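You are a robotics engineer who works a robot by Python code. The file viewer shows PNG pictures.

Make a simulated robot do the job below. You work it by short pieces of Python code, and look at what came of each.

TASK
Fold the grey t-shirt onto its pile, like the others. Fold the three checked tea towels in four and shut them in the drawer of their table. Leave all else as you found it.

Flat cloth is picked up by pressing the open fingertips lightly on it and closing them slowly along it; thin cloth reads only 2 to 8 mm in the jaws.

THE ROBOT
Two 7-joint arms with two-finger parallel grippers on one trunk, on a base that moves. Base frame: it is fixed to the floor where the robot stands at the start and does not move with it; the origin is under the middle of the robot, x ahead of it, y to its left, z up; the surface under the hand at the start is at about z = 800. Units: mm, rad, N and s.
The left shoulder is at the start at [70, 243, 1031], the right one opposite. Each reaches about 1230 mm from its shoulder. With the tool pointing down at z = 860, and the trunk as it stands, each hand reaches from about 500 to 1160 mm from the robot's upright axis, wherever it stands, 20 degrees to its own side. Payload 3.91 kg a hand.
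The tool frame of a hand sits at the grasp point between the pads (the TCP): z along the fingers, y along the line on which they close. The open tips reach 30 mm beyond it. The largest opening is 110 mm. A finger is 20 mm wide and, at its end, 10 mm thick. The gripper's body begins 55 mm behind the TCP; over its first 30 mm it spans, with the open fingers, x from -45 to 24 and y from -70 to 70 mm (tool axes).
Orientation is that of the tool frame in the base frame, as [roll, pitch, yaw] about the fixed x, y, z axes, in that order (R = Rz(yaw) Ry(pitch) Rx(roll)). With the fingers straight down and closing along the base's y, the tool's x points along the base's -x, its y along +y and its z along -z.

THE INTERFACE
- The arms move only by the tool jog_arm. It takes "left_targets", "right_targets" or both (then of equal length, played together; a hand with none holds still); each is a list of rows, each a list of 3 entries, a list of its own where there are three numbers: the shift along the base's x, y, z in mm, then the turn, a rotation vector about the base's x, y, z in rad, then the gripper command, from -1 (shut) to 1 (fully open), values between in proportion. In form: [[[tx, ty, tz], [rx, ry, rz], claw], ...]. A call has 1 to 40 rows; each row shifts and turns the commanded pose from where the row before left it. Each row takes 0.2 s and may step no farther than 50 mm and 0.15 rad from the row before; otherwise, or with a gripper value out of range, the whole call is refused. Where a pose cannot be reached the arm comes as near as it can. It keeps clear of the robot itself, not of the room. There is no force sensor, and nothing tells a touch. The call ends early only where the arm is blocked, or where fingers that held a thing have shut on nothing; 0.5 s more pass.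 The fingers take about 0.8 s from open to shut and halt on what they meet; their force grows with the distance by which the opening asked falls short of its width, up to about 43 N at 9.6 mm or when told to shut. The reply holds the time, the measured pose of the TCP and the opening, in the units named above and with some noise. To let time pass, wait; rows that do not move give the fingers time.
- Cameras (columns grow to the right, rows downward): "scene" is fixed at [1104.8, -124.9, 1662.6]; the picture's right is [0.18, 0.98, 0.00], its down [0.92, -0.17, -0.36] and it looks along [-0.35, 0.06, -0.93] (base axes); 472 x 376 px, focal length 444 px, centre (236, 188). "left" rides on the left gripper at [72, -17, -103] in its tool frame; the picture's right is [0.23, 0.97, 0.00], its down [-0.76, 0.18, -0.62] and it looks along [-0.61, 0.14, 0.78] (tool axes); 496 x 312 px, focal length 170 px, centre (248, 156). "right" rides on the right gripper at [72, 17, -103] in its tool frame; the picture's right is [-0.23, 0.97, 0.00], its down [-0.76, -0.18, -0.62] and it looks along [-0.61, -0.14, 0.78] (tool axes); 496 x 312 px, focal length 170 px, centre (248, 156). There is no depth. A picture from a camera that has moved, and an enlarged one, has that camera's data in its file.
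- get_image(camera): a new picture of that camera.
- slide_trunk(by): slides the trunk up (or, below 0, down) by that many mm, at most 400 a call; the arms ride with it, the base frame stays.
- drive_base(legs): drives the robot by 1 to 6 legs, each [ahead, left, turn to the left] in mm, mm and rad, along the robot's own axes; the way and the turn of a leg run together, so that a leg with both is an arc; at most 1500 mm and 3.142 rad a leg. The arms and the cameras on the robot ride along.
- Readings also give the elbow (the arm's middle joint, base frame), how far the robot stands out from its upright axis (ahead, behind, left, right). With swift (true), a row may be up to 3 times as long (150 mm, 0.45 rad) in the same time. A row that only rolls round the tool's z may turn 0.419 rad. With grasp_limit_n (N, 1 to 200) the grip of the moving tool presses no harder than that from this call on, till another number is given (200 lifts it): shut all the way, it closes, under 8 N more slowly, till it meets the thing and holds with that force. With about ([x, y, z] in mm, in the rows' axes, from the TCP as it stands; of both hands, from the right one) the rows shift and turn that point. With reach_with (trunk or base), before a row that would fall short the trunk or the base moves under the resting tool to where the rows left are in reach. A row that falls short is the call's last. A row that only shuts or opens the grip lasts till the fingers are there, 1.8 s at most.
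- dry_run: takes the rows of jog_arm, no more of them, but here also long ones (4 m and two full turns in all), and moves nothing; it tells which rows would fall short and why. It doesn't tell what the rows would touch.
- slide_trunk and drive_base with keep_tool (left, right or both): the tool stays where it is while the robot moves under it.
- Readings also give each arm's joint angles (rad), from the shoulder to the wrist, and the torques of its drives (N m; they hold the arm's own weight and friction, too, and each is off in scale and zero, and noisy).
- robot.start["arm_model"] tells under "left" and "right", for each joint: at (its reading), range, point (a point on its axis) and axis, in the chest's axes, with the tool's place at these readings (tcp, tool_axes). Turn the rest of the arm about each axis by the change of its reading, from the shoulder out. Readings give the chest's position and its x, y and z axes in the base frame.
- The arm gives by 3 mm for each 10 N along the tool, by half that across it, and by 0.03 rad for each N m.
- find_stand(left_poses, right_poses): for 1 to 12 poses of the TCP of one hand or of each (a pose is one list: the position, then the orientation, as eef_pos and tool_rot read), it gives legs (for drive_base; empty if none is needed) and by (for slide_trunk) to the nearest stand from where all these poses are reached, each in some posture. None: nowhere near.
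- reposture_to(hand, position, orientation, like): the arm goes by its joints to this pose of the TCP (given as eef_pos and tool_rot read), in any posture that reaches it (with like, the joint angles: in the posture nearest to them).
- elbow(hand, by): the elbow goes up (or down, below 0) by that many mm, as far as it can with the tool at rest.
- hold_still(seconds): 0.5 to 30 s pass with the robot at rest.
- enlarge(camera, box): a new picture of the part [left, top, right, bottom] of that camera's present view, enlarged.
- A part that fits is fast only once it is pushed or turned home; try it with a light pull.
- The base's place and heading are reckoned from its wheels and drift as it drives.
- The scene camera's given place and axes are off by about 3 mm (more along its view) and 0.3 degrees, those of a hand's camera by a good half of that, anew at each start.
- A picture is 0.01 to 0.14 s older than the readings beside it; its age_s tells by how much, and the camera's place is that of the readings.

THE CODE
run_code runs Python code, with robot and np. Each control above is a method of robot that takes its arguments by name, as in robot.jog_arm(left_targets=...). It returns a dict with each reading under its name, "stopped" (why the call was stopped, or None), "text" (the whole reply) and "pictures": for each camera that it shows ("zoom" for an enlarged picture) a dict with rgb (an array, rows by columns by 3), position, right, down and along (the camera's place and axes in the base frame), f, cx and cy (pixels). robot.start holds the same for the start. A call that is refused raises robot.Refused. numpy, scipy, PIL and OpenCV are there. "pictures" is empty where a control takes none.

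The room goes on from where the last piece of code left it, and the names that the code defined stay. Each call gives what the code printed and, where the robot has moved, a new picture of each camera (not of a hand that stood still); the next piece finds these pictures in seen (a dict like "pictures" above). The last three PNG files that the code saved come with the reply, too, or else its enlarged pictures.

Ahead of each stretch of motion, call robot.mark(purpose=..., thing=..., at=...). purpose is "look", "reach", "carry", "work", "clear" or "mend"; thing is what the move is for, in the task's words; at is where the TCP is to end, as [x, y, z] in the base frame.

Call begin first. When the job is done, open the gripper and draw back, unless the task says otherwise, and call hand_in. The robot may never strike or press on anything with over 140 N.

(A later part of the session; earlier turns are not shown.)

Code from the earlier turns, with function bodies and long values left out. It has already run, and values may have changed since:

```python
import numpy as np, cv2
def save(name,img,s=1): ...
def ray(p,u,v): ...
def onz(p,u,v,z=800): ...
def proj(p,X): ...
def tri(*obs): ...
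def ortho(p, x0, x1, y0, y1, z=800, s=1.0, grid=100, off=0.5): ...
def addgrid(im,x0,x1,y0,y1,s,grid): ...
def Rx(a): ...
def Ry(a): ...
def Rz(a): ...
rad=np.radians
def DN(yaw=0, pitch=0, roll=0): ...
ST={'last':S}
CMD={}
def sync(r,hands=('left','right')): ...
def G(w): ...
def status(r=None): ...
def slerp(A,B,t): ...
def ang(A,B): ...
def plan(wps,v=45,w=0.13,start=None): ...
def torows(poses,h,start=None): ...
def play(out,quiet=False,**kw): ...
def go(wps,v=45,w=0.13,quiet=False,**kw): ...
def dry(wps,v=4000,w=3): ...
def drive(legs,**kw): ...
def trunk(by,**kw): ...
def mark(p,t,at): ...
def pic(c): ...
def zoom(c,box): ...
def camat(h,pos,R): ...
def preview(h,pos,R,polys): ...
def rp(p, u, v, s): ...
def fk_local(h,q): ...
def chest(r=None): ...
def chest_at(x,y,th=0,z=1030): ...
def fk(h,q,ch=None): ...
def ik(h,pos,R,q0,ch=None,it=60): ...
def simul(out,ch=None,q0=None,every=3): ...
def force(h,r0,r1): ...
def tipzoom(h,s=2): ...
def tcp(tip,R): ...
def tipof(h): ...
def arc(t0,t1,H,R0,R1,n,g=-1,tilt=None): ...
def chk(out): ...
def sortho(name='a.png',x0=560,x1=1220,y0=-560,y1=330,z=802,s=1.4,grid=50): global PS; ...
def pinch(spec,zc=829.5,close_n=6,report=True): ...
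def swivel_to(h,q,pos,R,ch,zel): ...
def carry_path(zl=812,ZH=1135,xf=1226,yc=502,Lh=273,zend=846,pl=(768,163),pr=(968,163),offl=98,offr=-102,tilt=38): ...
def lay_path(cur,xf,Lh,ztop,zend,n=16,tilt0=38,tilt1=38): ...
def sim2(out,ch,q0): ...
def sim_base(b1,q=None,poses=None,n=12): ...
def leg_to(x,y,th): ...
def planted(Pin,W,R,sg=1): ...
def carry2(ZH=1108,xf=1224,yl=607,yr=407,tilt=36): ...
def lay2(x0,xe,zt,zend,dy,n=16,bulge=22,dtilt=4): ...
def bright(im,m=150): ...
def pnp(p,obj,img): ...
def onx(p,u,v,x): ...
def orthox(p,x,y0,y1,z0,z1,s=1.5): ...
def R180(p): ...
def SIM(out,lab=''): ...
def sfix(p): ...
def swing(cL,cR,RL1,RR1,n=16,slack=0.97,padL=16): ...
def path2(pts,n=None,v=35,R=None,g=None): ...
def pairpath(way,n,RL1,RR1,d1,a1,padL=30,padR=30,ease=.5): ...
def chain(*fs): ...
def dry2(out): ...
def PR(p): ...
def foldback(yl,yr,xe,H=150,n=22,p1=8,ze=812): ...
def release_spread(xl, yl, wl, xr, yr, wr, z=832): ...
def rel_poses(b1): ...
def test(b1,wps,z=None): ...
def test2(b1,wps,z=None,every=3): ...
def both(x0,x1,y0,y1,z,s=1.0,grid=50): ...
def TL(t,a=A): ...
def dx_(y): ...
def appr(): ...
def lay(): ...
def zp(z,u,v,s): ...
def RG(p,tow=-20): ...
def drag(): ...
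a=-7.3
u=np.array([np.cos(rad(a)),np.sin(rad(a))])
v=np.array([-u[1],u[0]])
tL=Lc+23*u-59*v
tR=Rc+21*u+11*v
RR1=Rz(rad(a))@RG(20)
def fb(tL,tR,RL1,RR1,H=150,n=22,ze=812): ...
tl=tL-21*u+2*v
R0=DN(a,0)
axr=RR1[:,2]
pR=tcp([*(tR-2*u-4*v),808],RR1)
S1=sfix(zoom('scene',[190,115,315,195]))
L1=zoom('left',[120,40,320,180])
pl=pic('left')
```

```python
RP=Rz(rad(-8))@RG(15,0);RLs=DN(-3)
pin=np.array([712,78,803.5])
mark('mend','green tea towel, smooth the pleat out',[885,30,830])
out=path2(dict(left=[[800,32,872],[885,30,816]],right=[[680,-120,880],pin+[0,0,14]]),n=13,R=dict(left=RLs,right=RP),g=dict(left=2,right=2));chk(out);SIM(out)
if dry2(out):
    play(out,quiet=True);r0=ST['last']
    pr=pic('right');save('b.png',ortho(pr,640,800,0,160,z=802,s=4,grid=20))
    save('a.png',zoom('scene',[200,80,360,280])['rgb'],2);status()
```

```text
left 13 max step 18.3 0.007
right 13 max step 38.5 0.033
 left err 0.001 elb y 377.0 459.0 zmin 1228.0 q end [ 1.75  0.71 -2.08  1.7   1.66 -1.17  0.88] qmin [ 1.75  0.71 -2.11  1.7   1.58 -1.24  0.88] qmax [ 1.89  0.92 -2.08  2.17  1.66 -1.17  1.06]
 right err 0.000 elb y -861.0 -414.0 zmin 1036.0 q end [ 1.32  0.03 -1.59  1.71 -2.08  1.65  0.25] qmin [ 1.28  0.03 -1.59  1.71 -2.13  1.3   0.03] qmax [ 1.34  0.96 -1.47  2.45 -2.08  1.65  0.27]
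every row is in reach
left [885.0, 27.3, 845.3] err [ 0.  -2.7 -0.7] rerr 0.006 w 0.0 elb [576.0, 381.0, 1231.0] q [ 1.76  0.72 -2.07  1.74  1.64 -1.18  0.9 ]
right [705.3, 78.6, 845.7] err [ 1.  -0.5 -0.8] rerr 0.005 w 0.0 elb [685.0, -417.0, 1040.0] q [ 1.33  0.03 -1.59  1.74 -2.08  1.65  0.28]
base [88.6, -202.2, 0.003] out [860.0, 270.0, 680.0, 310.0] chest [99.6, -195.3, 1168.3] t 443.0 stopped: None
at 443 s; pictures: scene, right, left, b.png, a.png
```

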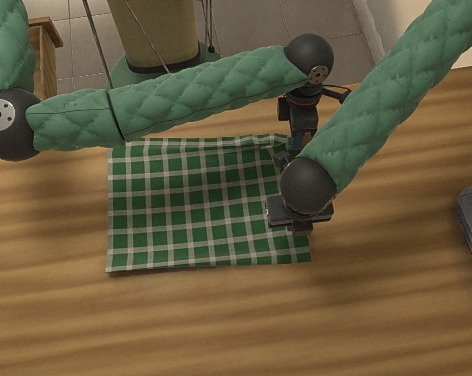

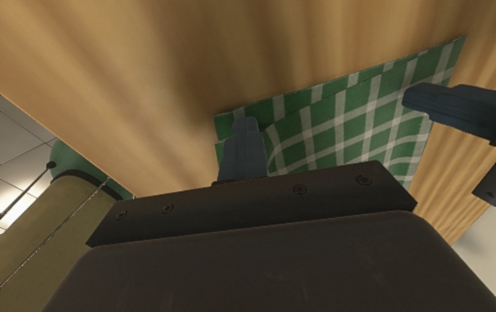

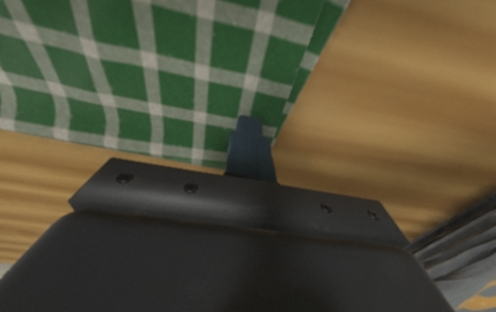

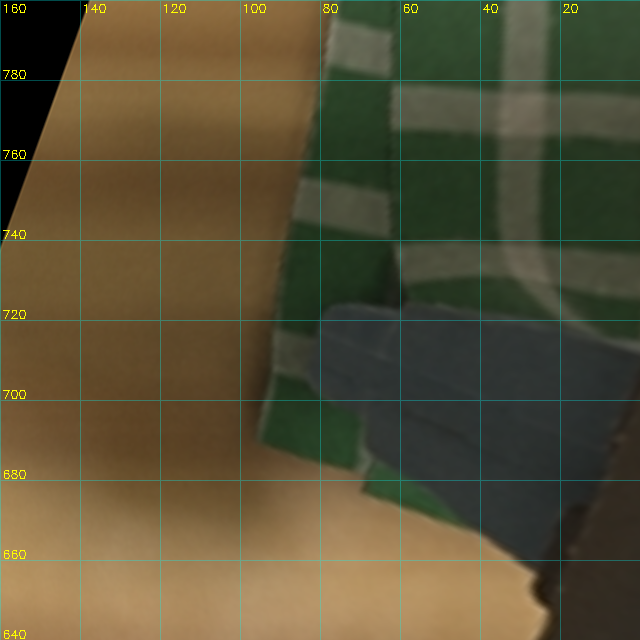

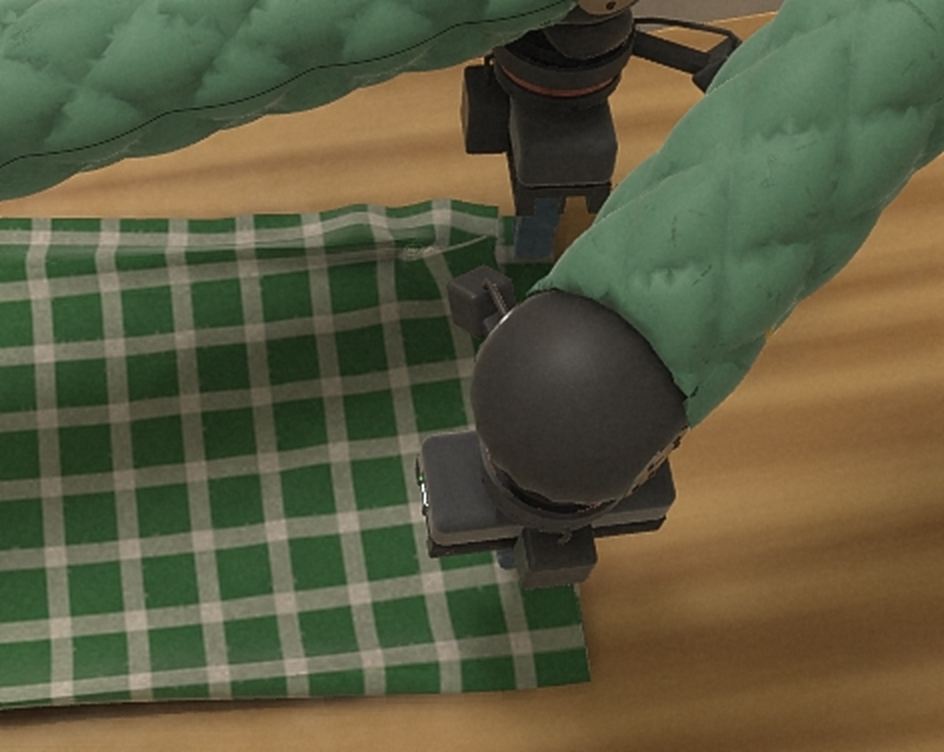

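```python
r1=go([dict(right=(tcp([712,81,800],RP),),left=([885,33,831],),n=4),dict(left=(),right=(),n=1)],quiet=True)
print(force('left',r0,r1),force('right',r0,r1),r1['left_eef_pos'],r1['right_eef_pos'])
r=go([dict(left=([927,31,831],),n=7)])
save('a.png',zoom('scene',[200,80,360,300])['rgb'],2)
save('b.png',np.vstack([pic('left')['rgb'][::-1,::-1],pic('right')['rgb']]),1.8)
```

```text
[0.9 1.  3.1] [2.  1.7 9. ] [885.0, 30.2, 832.1] [705.7, 81.8, 832.5]
left [926.2, 28.6, 831.9] err [-0.8 -2.4  0.9] rerr 0.007 w 0.0 elb [594.0, 359.0, 1218.0] q [ 1.72  0.68 -2.06  1.61  1.68 -1.18  0.82]
right [705.7, 82.0, 832.5] err [ 1.4 -0.1  3.5] rerr 0.005 w 0.0 elb [683.0, -413.0, 1033.0] q [ 1.32  0.02 -1.61  1.73 -2.09  1.64  0.28]
base [88.6, -202.2, 0.003] out [910.0, 270.0, 660.0, 310.0] chest [98.4, -195.8, 1167.1] t 445.7 stopped: None
at 446 s; pictures: scene, right, left, a.png, b.png
```

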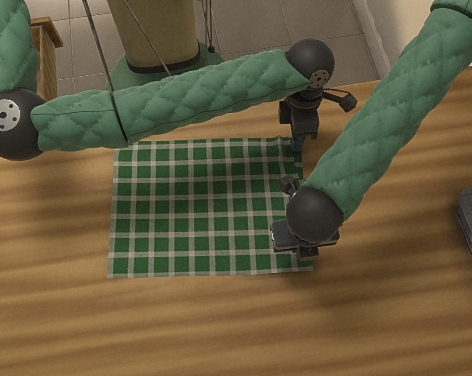

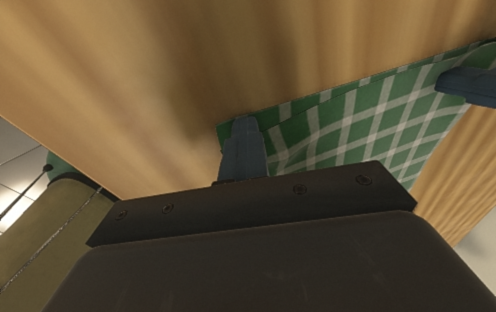

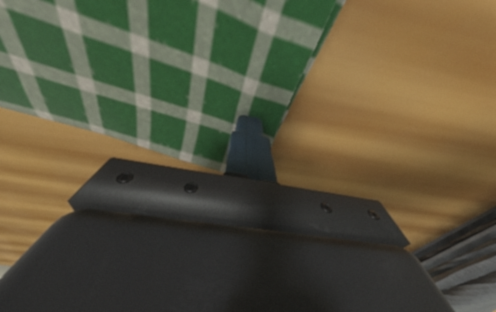

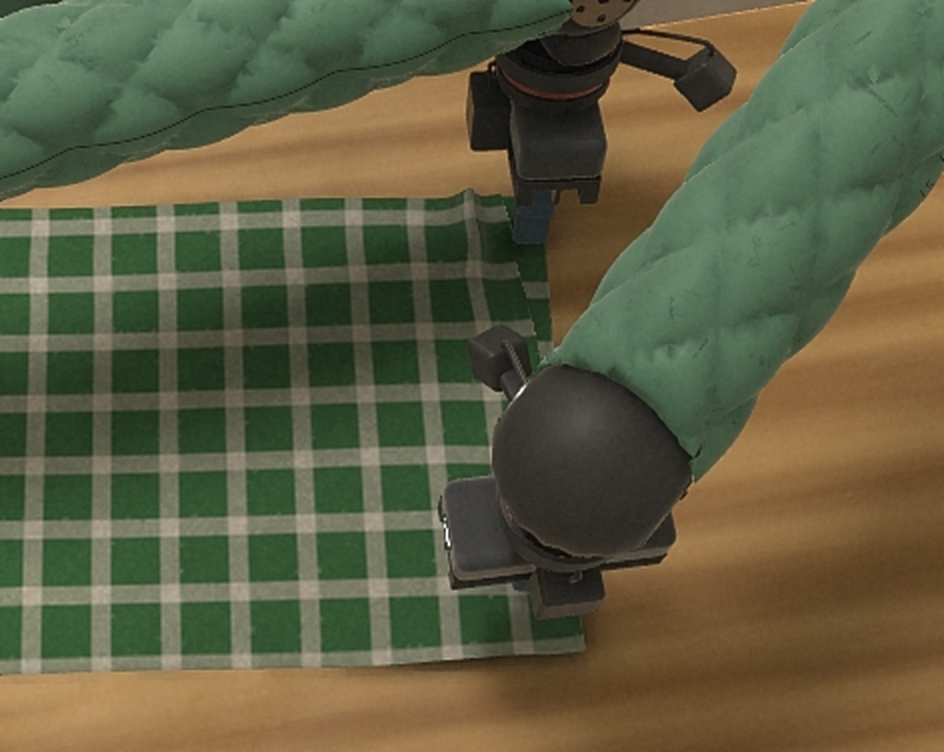

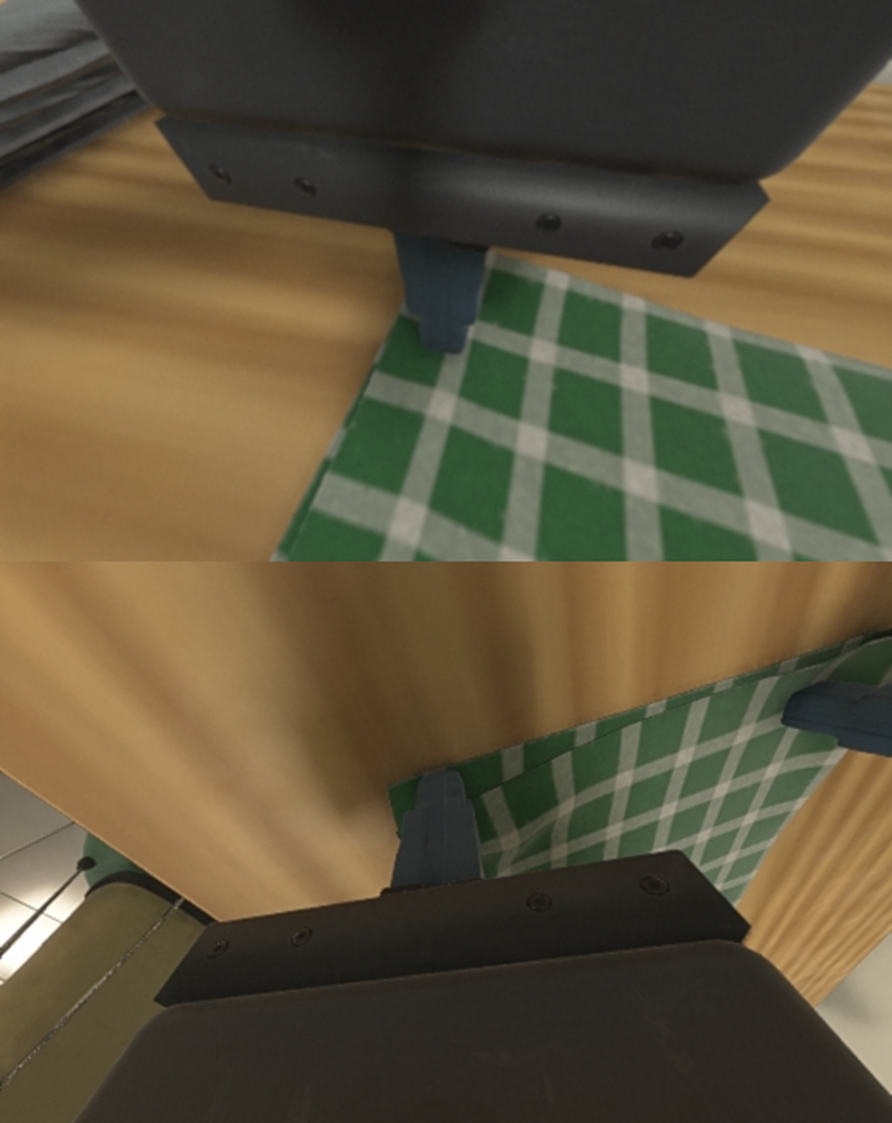

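```python
a=-8.3;RL=DN(a);RR=DN(a-180)
mark('reach','green tea towel, ends of the mid-line',[922,-143,829])
def up(): return plan([dict(left=(CMD['left'][0]+[0,0,22],),right=(CMD['right'][0]+[0,0,22],),n=2)])
def over(): return path2(dict(left=[[930,-50,850],[925,-143,845]],right=[[690,-10,865],[675,-106,870]]),n=13,R=dict(left=RL,right=RR),g=dict(left=54,right=72))
out=chain(up,over);chk(out);SIM(out)
if dry2(out):
    play(out)
    pl=pic('left');pr=pic('right')
    save('a.png',np.vstack([ortho(pl,820,1020,-400,140,z=804,s=2,grid=50),ortho(pr,600,800,-400,140,z=803,s=2,grid=50)]))
    sortho('b.png',580,1080,-420,140,s=1.8)
```

```text
left 15 max step 16.0 0.008
right 15 max step 17.4 0.143
 left err 0.001 elb y 247.0 361.0 zmin 1216.0 q end [ 1.73  0.43 -2.    1.54  1.73 -1.22  0.9 ] qmin [ 1.72  0.43 -2.05  1.54  1.69 -1.22  0.81] qmax [ 1.75  0.67 -2.    1.6   1.73 -1.18  0.9 ]
 right err 0.001 elb y -583.0 -411.0 zmin 944.0 q end [ 1.1   0.34 -1.24  2.02 -1.91  1.89  1.7 ] qmin [ 1.1   0.03 -1.6   1.72 -2.08  1.64  0.26] qmax [ 1.33  0.34 -1.24  2.02 -1.91  1.89  1.7 ]
every row is in reach
left [925.8, -145.8, 874.3] err [ 0.8 -2.8 -0.7] rerr 0.006 w 53.8 elb [653.0, 248.0, 1240.0] q [ 1.74  0.44 -2.    1.57  1.73 -1.22  0.92]
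right [676.6, -106.1, 899.2] err [ 1.6 -0.1 -0.8] rerr 0.005 w 72.0 elb [657.0, -602.0, 1029.0] q [ 1.28  0.38 -1.42  2.03 -1.8   1.73  1.77]
base [88.6, -202.2, 0.003] out [900.0, 270.0, 540.0, 480.0] chest [100.3, -198.7, 1169.9] t 449.4 stopped: None
at 449 s; pictures: scene, right, left, a.png, b.png
```

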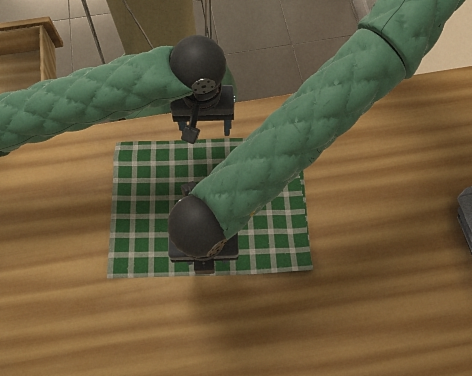

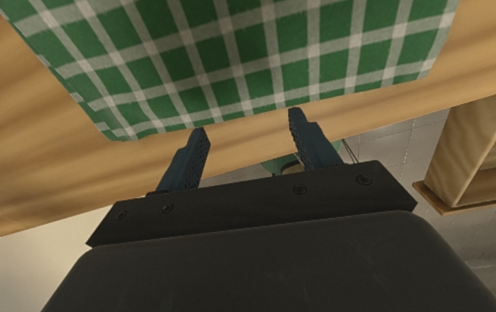

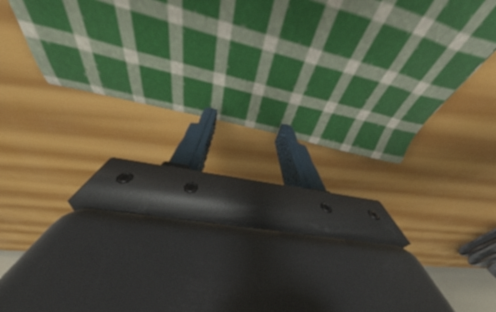

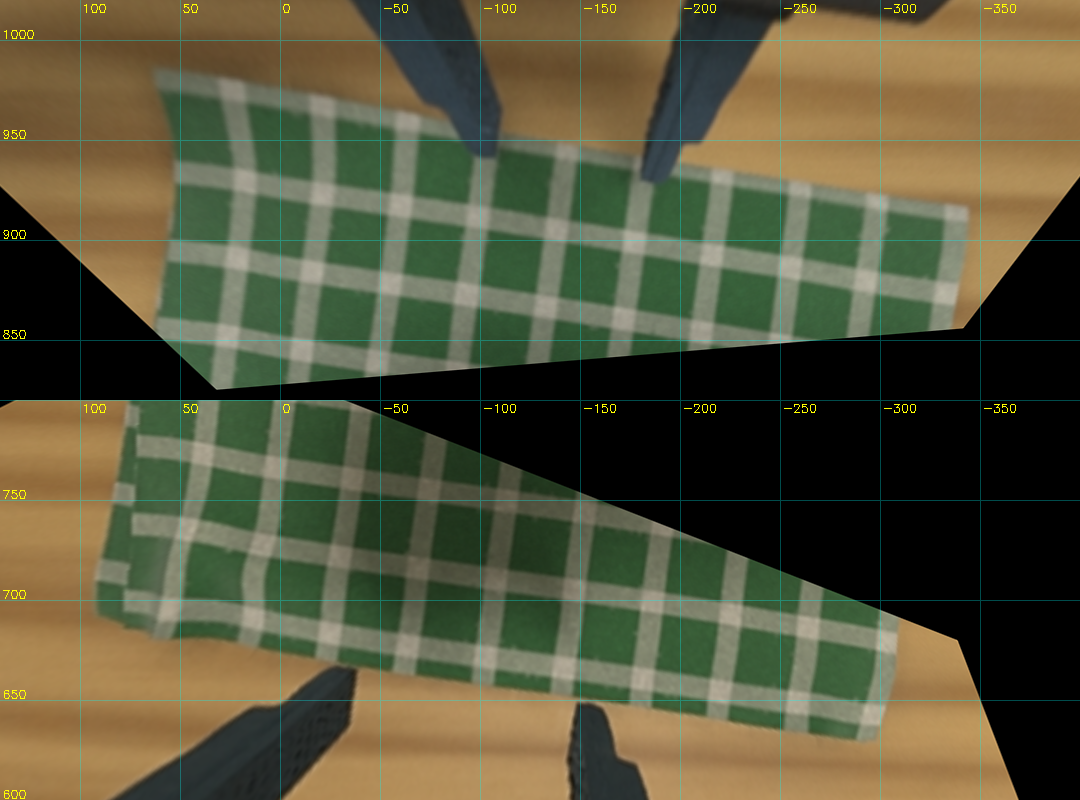

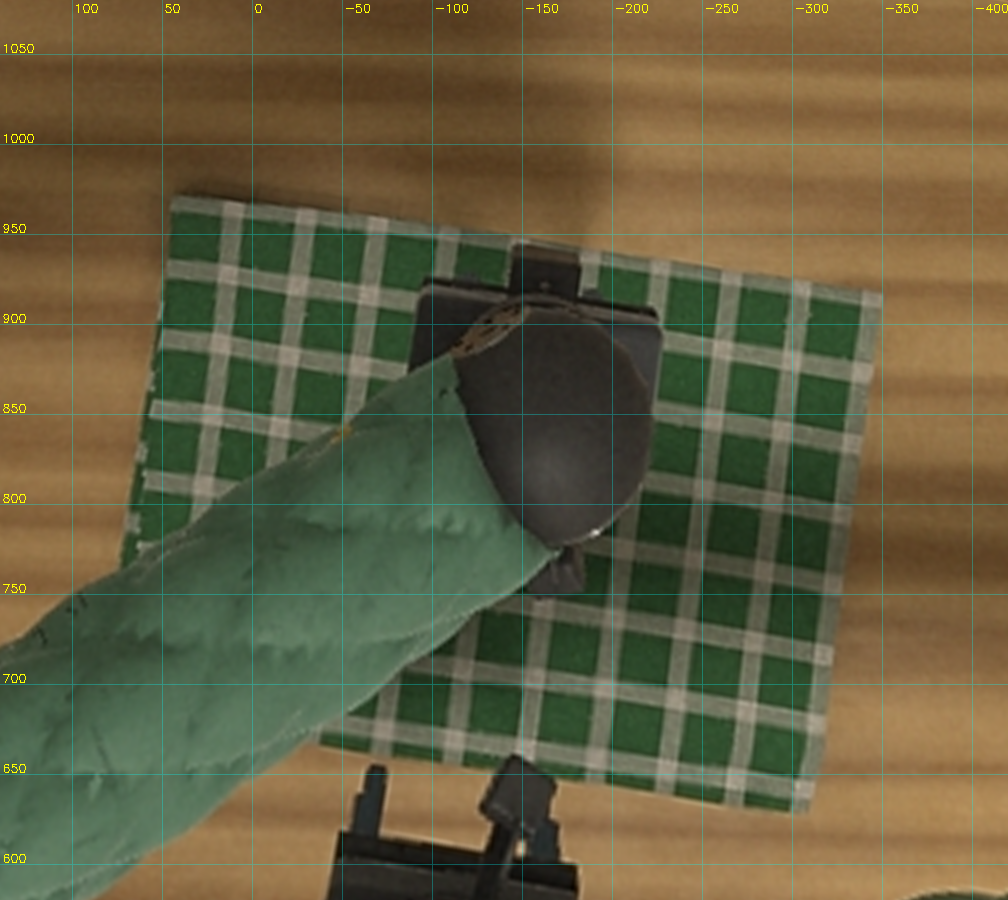

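```python
c=np.array([921,-139.5])
go([dict(left=([*c,845],None,62),n=2)],quiet=True)
r=pinch({'left':(c,RL,np.zeros(2))},zc=828.5,close_n=12)
mark('work','green tea towel, second fold',[*c,905])
r=go([dict(left=([*c,834],),n=1),dict(left=([*c,905],),n=4)])
pr=pic('right');save('a.png',ortho(pr,600,800,-400,140,z=803,s=2,grid=50))
sortho('b.png',580,1080,-420,140,s=1.8)
```

```text
left touch z 831.6 F [ 0.2 -0.5  7.4]
left [921.5, -143.3, 831.6] err [ 0.5 -3.8  3.1] rerr 0.007 w 3.8 elb [657.0, 246.0, 1216.0] q [ 1.7   0.44 -2.02  1.56  1.69 -1.18  0.92]
right [676.6, -106.1, 899.1] err [ 1.6 -0.1 -0.9] rerr 0.004 w 72.0 elb [657.0, -602.0, 1027.0] q [ 1.28  0.38 -1.42  2.03 -1.8   1.73  1.77]
base [88.6, -202.2, 0.003] out [900.0, 270.0, 540.0, 480.0] chest [99.2, -198.2, 1168.3] t 463.0 stopped: None
left [921.3, -142.6, 904.7] err [ 0.3 -3.1 -0.3] rerr 0.006 w 3.8 elb [648.0, 256.0, 1253.0] q [ 1.77  0.46 -1.98  1.6   1.74 -1.25  0.92]
right [676.1, -106.1, 899.2] err [ 1.1 -0.1 -0.8] rerr 0.004 w 72.0 elb [657.0, -602.0, 1028.0] q [ 1.28  0.38 -1.42  2.04 -1.8   1.73  1.77]
base [88.6, -202.2, 0.003] out [900.0, 270.0, 550.0, 480.0] chest [99.9, -198.0, 1169.0] t 464.5 stopped: None
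at 465 s; pictures: scene, left, a.png, b.png
```

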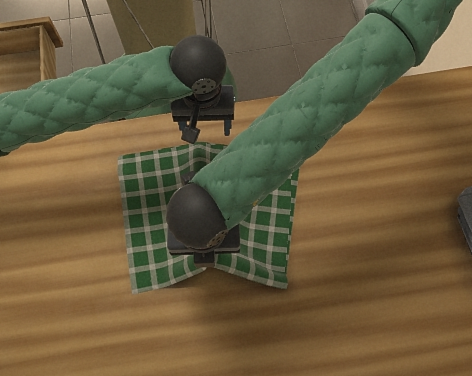

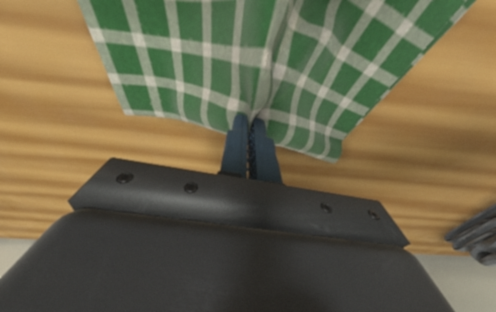

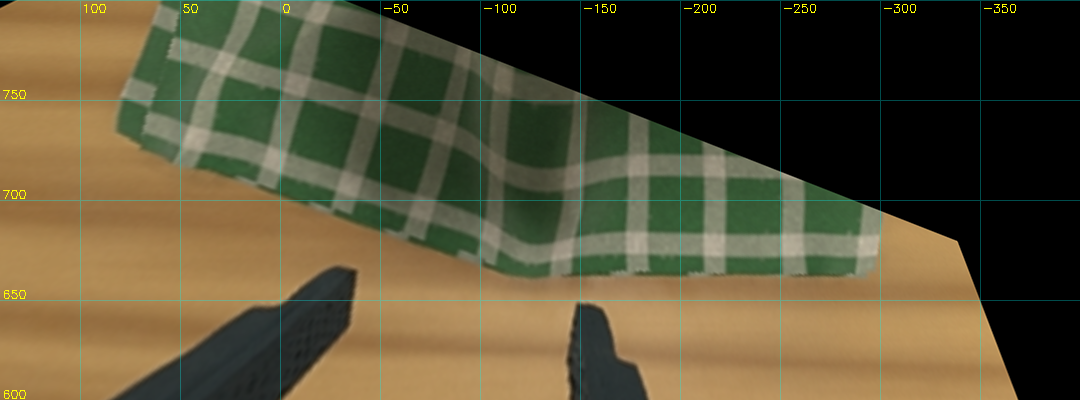

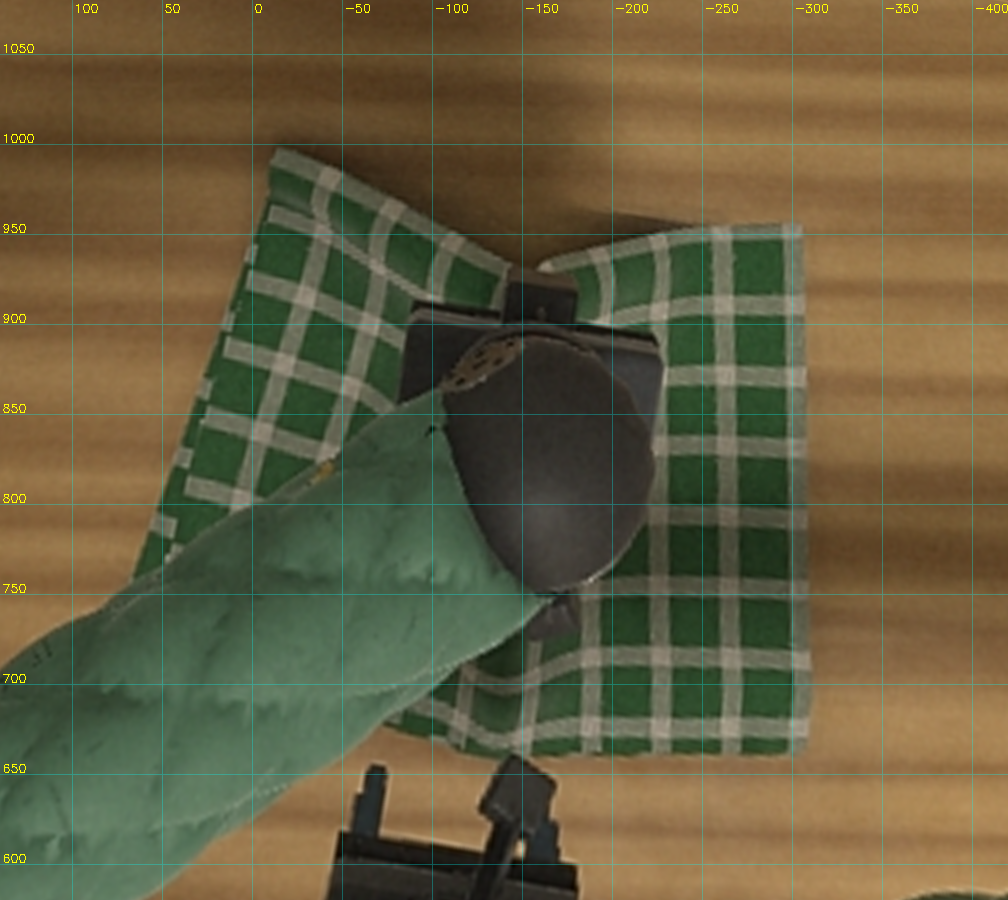

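```python
c2=np.array([702,-106.])
mark('reach','green tea towel, near end of the mid-line',[*c2,828.5])
go([dict(right=([*c2,850],None,82),v=20)],quiet=True)
pa=pic('right')
r=pinch({'right':(c2,RR,np.zeros(2))},zc=828.5,close_n=14)
pb=pic('right')
save('a.png',np.vstack([pa['rgb'][:200],pb['rgb'][:200]]),2)
sortho('b.png',580,1080,-420,140,s=1.8)
```

```text
right touch z 832.0 F [-1.9 -3.  11.6]
left [921.1, -143.0, 904.8] err [ 0.1 -3.5 -0.2] rerr 0.006 w 3.8 elb [648.0, 256.0, 1253.0] q [ 1.77  0.46 -1.98  1.6   1.74 -1.25  0.92]
right [702.3, -106.1, 832.1] err [ 0.3 -0.1  3.6] rerr 0.004 w 3.8 elb [646.0, -604.0, 997.0] q [ 1.22  0.38 -1.47  1.95 -1.89  1.66  1.69]
base [88.6, -202.2, 0.003] out [900.0, 270.0, 550.0, 480.0] chest [99.3, -198.2, 1169.0] t 472.5 stopped: None
at 473 s; pictures: scene, right, a.png, b.png
```

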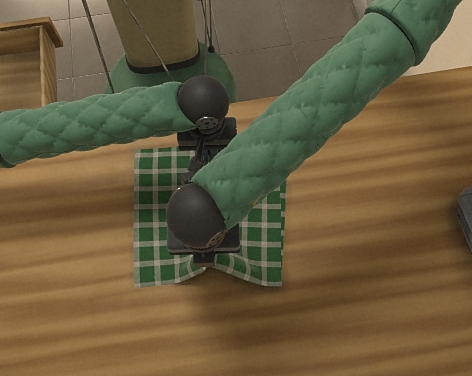

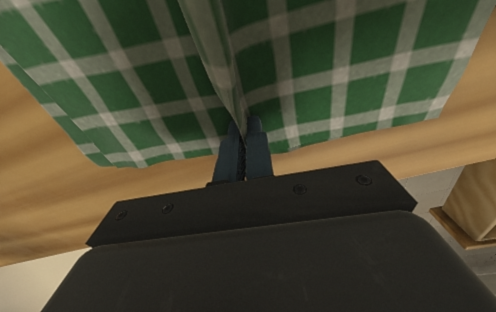

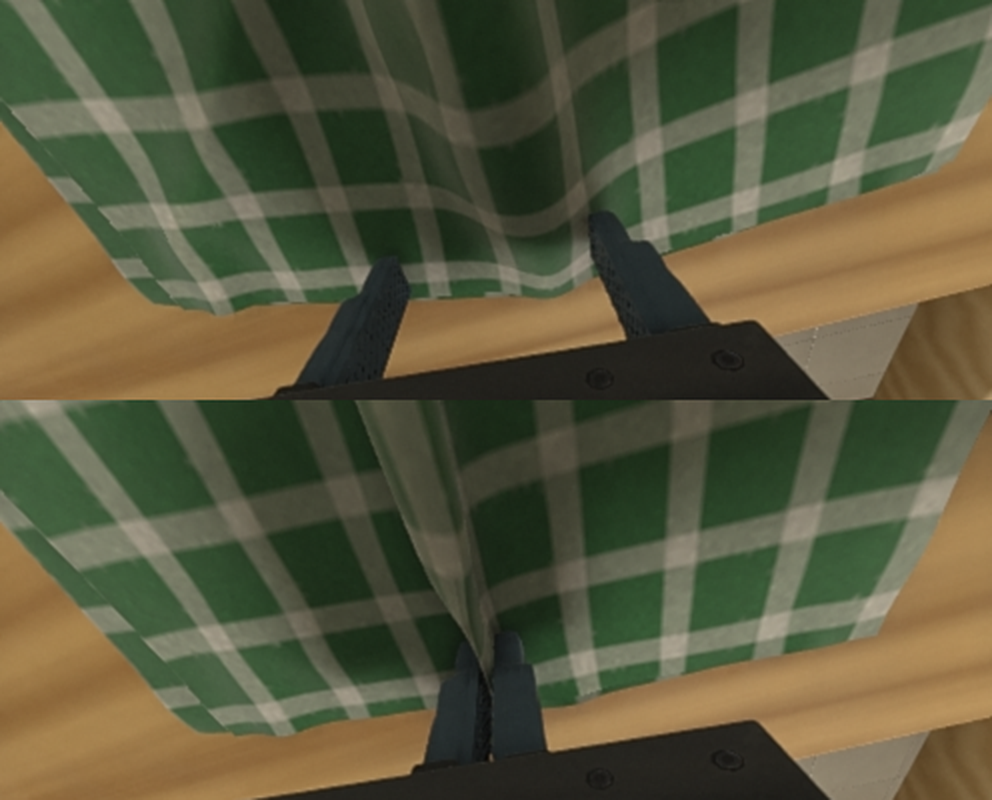

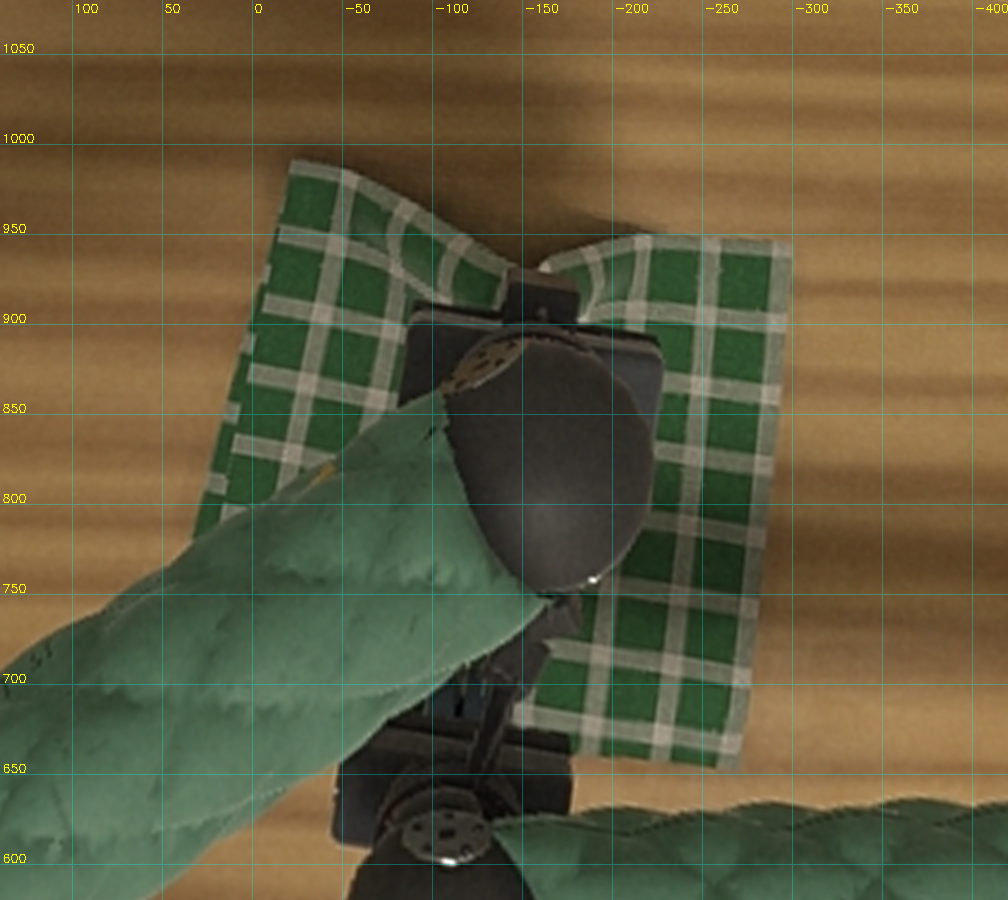

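```python
def level(o,dz):
    n=len(o['left'])
    for i,(a_,b_) in enumerate(zip(o['left'],o['right'])):
        d=(a_[0]+30*a_[1][:,2])[2]-(b_[0]+30*b_[1][:,2])[2];k=min(1,3*(i+1)/n)
        e=k*(dz-d) if k>=1 else k*dz
        a_[0][2]+=e/2;b_[0][2]-=e/2
    return o
def lift1(): return path2(dict(left=[[921,-140,915],[920,-140,1000]],right=[[701,-106,880],[700,-106,987]]),n=7)
def lift2():
    o=pairpath([[770,-70,1030],[665,44,1035]],14,DN(82),DN(82-180),222,82)
    for a_,b_ in zip(o['left'],o['right']):
        d=a_[0][2]-b_[0][2];a_[0][2]+=(13-d)/2;b_[0][2]-=(13-d)/2
    return o
out=chain(lift1,lift2);chk(out);SIM(out)
if dry2(out):
    mark('work','green tea towel, second fold',out['right'][-1][0])
    r=play(out)
    save('a.png',pic('scene')['rgb'],2)
```

```text
left 21 max step 36.5 0.144
right 21 max step 31.4 0.144
 left err 0.001 elb y 256.0 533.0 zmin 1250.0 q end [ 2.23  1.17 -2.13  2.19  1.8  -1.48  2.37] qmin [ 1.76  0.45 -2.13  1.57  1.75 -1.48  0.88] qmax [ 2.23  1.17 -1.91  2.19  1.87 -1.26  2.37]
 right err 0.001 elb y -603.0 -546.0 zmin 1003.0 q end [ 1.45  0.27 -1.29  2.01 -1.58  1.84  0.3 ] qmin [ 1.23  0.27 -1.46  1.94 -1.87  1.67  0.3 ] qmax [ 1.45  0.38 -1.28  2.06 -1.57  1.85  1.74]
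every row is in reach
left [681.5, 151.2, 1070.9] err [ 1.1 -2.7 -0.6] rerr 0.008 w 3.7 elb [352.0, 531.0, 1303.0] q [ 2.24  1.17 -2.13  2.21  1.81 -1.48  2.38]
right [650.5, -66.0, 1057.4] err [ 0.9 -0.1 -1.1] rerr 0.003 w 3.7 elb [687.0, -563.0, 1183.0] q [ 1.58  0.3  -1.42  2.03 -1.5   1.71  0.31]
base [88.7, -202.2, 0.003] out [680.0, 270.0, 820.0, 440.0] chest [97.8, -194.9, 1168.8] t 477.3 stopped: None
at 478 s; pictures: scene, right, left, a.png
```

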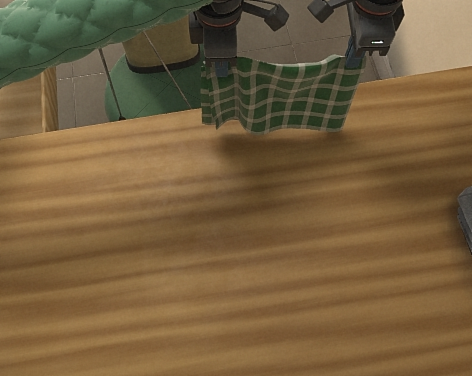

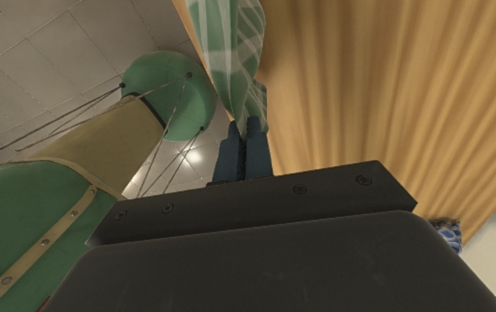

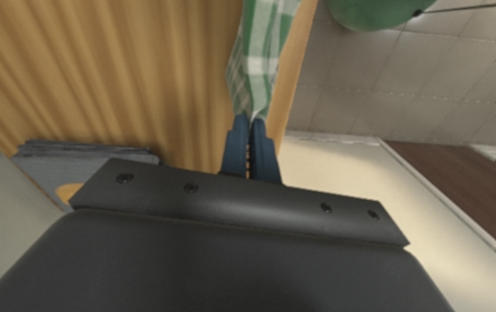

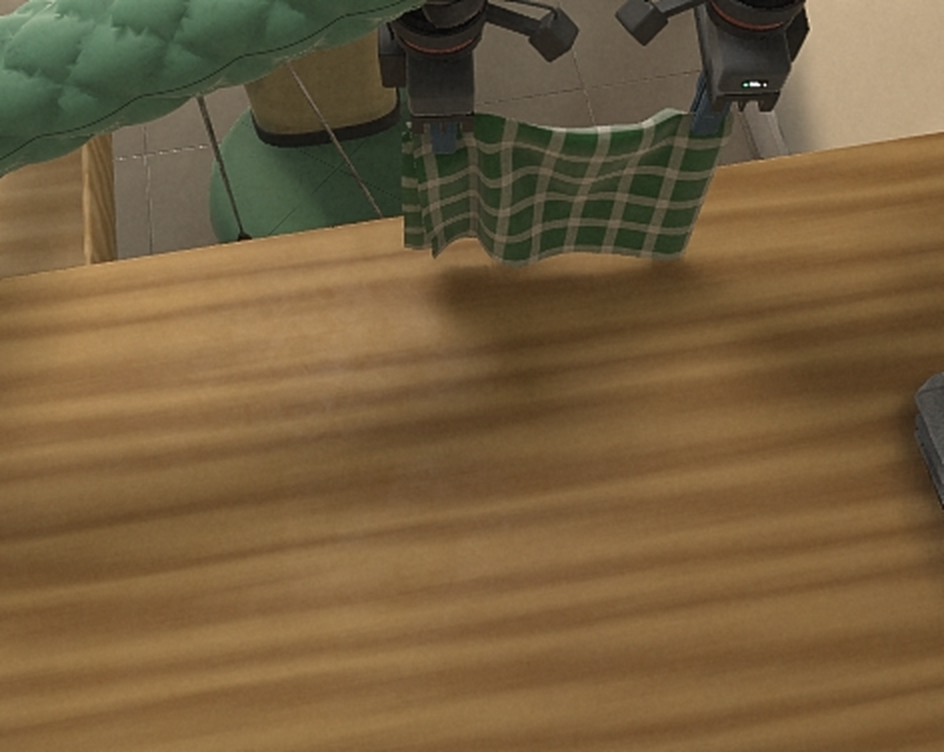

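```python
d=(CMD['left'][0]-CMD['right'][0])*[1,1,0];d/=np.linalg.norm(d)
go([dict(left=(CMD['left'][0]+d*4,),right=(CMD['right'][0]-d*4,),n=1)],quiet=True)
mark('carry','green tea towel into the drawer',[290,-525,1057])
r=drive([leg_to(85,15,-1.45)])
pl=pic('left');pr=pic('right')
save('a.png',both(130,700,-1200,-300,761,s=.9))
save('b.png',both(200,700,-1200,-300,690,s=.9))
save('c.png',both(450,700,-1200,-300,800,s=.9))
```

```text
left [489.0, -545.9, 1071.0] err [0. 0. 0.] rerr 0.000 w 3.7 elb [838.0, -182.0, 1300.0] q [ 2.24  1.18 -2.13  2.21  1.8  -1.48  2.37]
right [262.2, -532.8, 1057.4] err [0. 0. 0.] rerr 0.000 w 3.7 elb [-230.0, -611.0, 1182.0] q [ 1.58  0.31 -1.42  2.04 -1.5   1.71  0.3 ]
base [89.8, 16.0, -1.48] out [680.0, 270.0, 830.0, 440.0] chest [91.3, 7.0, 1168.8] t 483.8 stopped: None
at 485 s; pictures: scene, right, left, a.png, b.png, c.png
```

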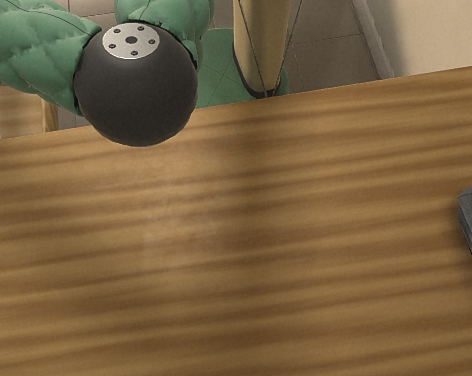

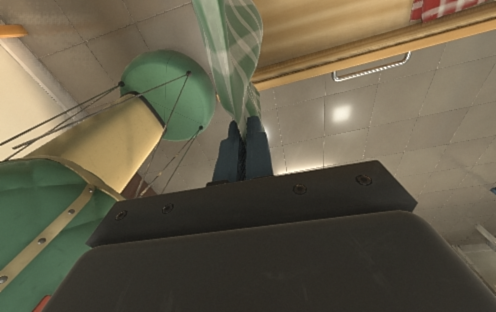

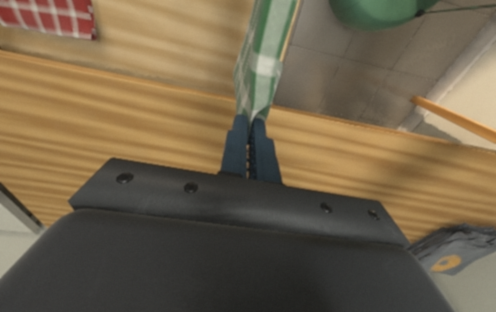

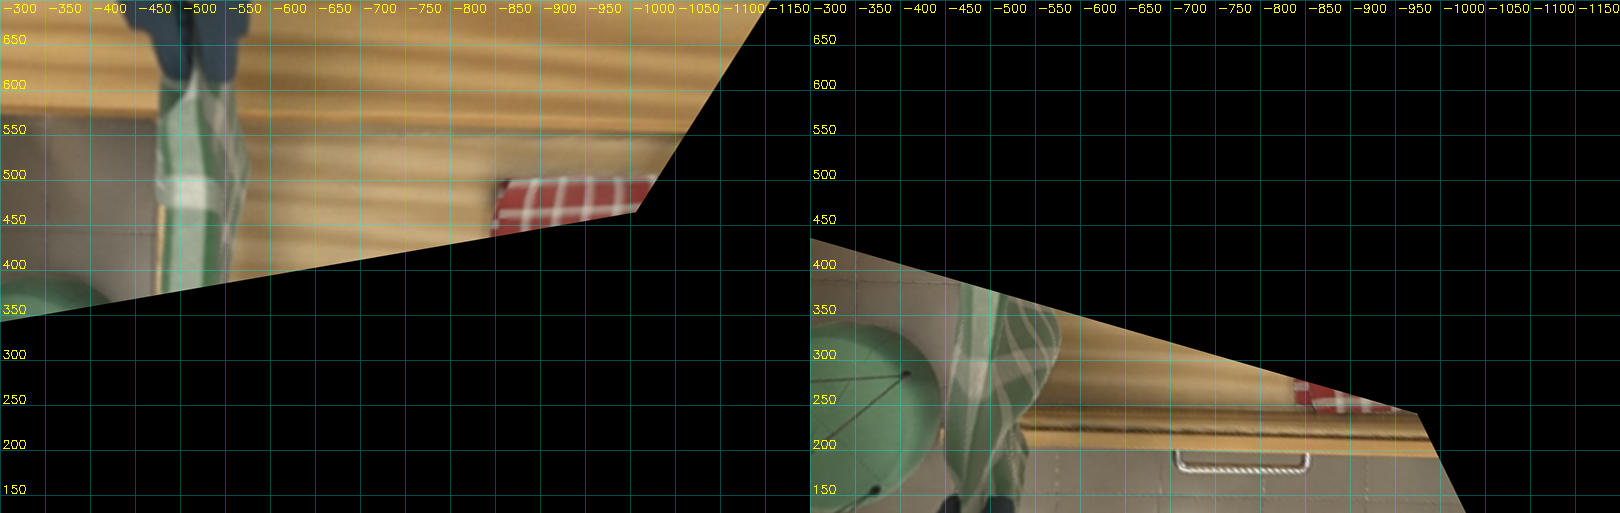

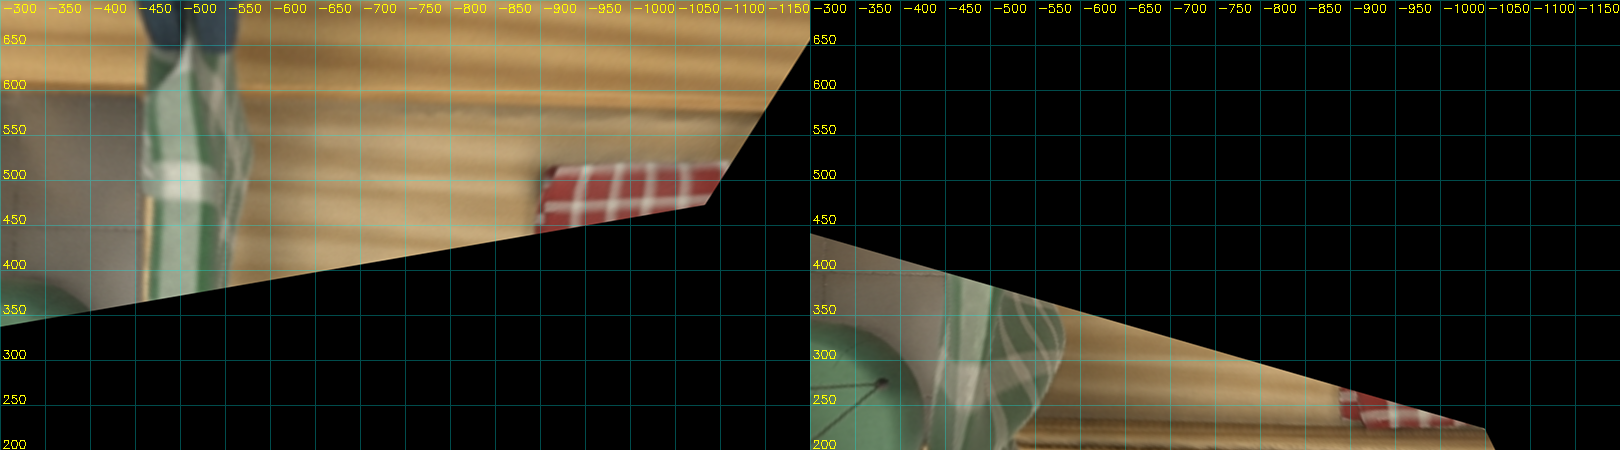

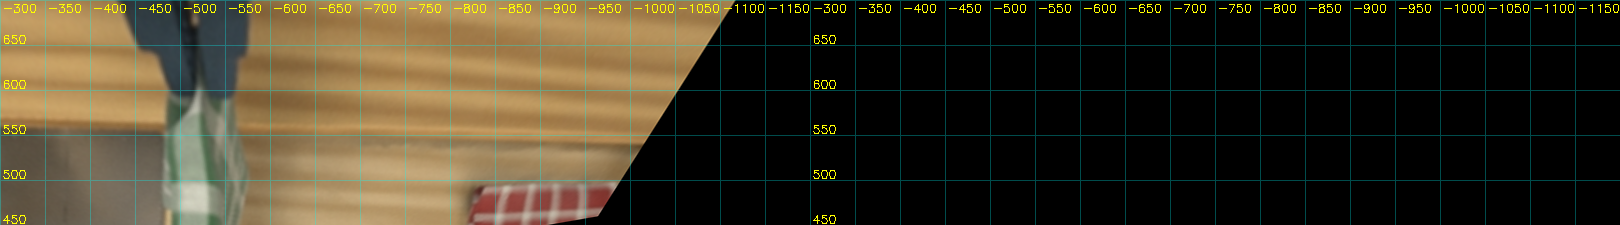

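```python
A=-1.65
def TL2(t): 
    T=TL(t,A);T['left']=Ry(-rad(3))@T['left'];return T
T=TL2(20)
def dx_(y): return (y+850)*np.tan(rad(-A))
P=[(-540,920,0,13),(-552,852,0,13),(-600,823,2,13),(-680,795,5,12),(-770,754,10,8),(-851,713,13,2)]
out=path2(dict(left=[[496+dx_(y-d),y-d,z+u_] for y,z,d,u_ in P],right=[[267+dx_(y),y,z] for y,z,d,u_ in P]),n=25,R=T)
chk(out);SIM(out)
if dry2(out):
    mark('carry','green tea towel into the drawer',out['right'][-1][0])
    r=play(out)
    save('a.png',np.vstack([pic('left')['rgb'],pic('right')['rgb']]),1.7)
```

```text
left 25 max step 27.8 0.017
right 25 max step 26.8 0.016
 left err 0.001 elb y -506.0 -190.0 zmin 1144.0 q end [ 1.56  0.47 -2.16  0.98  1.98 -1.43  1.87] qmin [ 1.56  0.47 -2.27  0.98  1.65 -1.46  1.87] qmax [ 2.21  1.18 -2.15  2.2   1.98 -1.28  2.36]
 right err 0.001 elb y -611.0 -593.0 zmin 1020.0 q end [ 1.29  0.06 -1.55  0.85 -1.51  1.6  -0.67] qmin [ 1.29  0.06 -1.57  0.85 -1.64  1.54 -0.67] qmax [ 1.56  0.31 -1.43  2.01 -1.51  1.69  0.28]
every row is in reach
left [492.2, -875.0, 742.7] err [-1.6 -0.7 -0.4] rerr 0.005 w 3.7 elb [617.0, -493.0, 1139.0] q [ 1.54  0.52 -2.06  1.05  1.88 -1.46  1.92]
right [265.9, -862.1, 740.4] err [-0.8 -0.8 -0.8] rerr 0.004 w 3.7 elb [-114.0, -596.0, 1023.0] q [ 1.29  0.09 -1.55  0.92 -1.52  1.6  -0.62]
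base [89.8, 16.0, -1.478] out [1050.0, 270.0, 580.0, 340.0] chest [90.6, 2.0, 1169.1] t 490.9 stopped: None
at 491 s; pictures: scene, right, left, a.png
```

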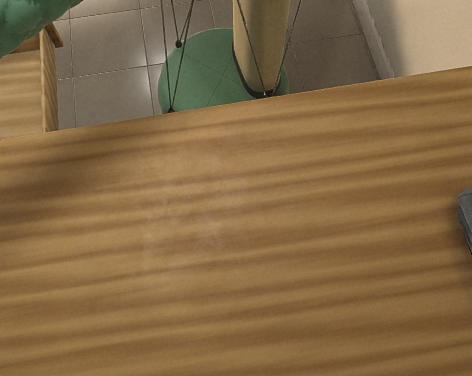

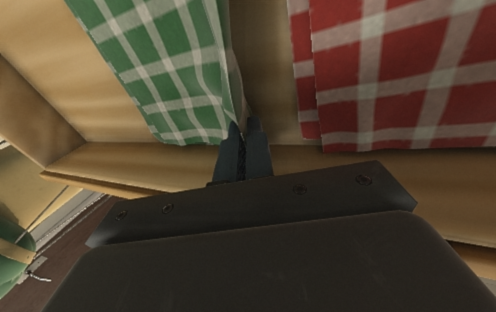

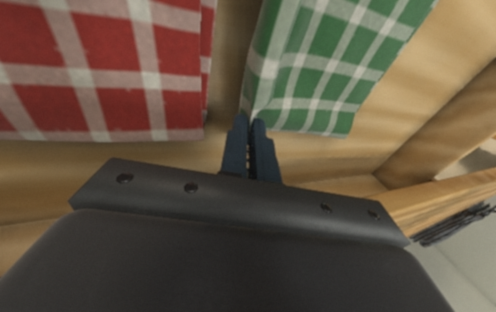

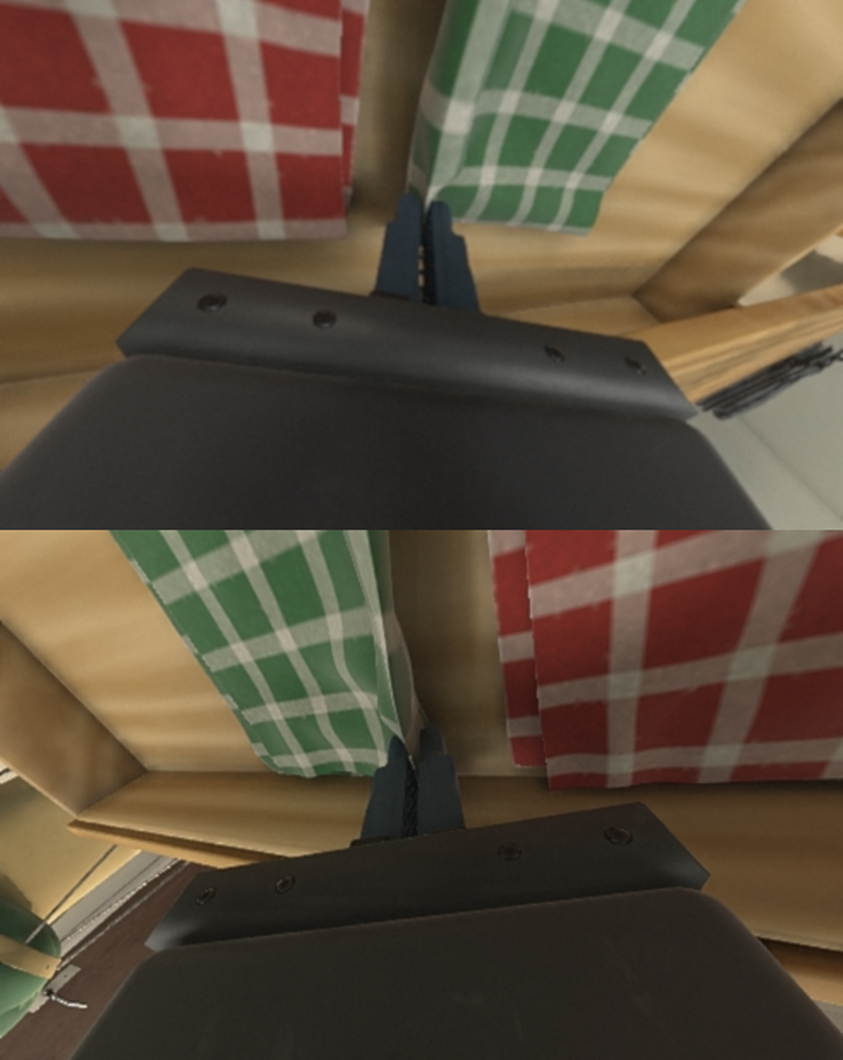

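```python
def letgo(T,sh=(3,0,0)):
    axl=T['left'][:,2];axr=T['right'][:,2];pL=CMD['left'][0]+sh;pR=CMD['right'][0]+sh
    mark('clear','tea towel in the drawer',pR-axr*75+[0,40,100])
    return go([dict(left=(pL,None,16),right=(pR,None,16),n=3),dict(left=(),right=(),n=1),
      dict(left=(pL-axl*40,None,20),right=(pR-axr*40+[0,-3,0],None,20),n=3),
      dict(left=(pL-axl*75+[0,-4,0],),right=(pR-axr*75+[0,-8,0],),n=2),
      dict(left=(pL-axl*75+[-5,50,110],TL(8)['left'],40),right=(pR-axr*75+[-5,45,110],TL(8)['right'],40),n=4)])
r=letgo(T)
pl=pic('left');pr=pic('right')
save('a.png',np.vstack([pl['rgb'],pr['rgb']]),1.7)
save('b.png',both(200,600,-960,-560,690,s=1.8))
```

```text
left [486.1, -849.2, 924.3] err [-1.3  0.7  0.8] rerr 0.004 w 39.7 elb [696.0, -427.0, 1247.0] q [ 1.79  0.7  -2.02  1.4   1.86 -1.42  2.06]
right [262.4, -841.5, 922.5] err [-1.5  0.4  0.8] rerr 0.004 w 39.8 elb [-181.0, -614.0, 1120.0] q [ 1.48  0.22 -1.51  1.27 -1.55  1.63 -0.4 ]
base [89.8, 16.0, -1.478] out [990.0, 270.0, 670.0, 400.0] chest [90.6, 2.9, 1168.1] t 495.3 stopped: None
at 495 s; pictures: scene, right, left, a.png, b.png
```

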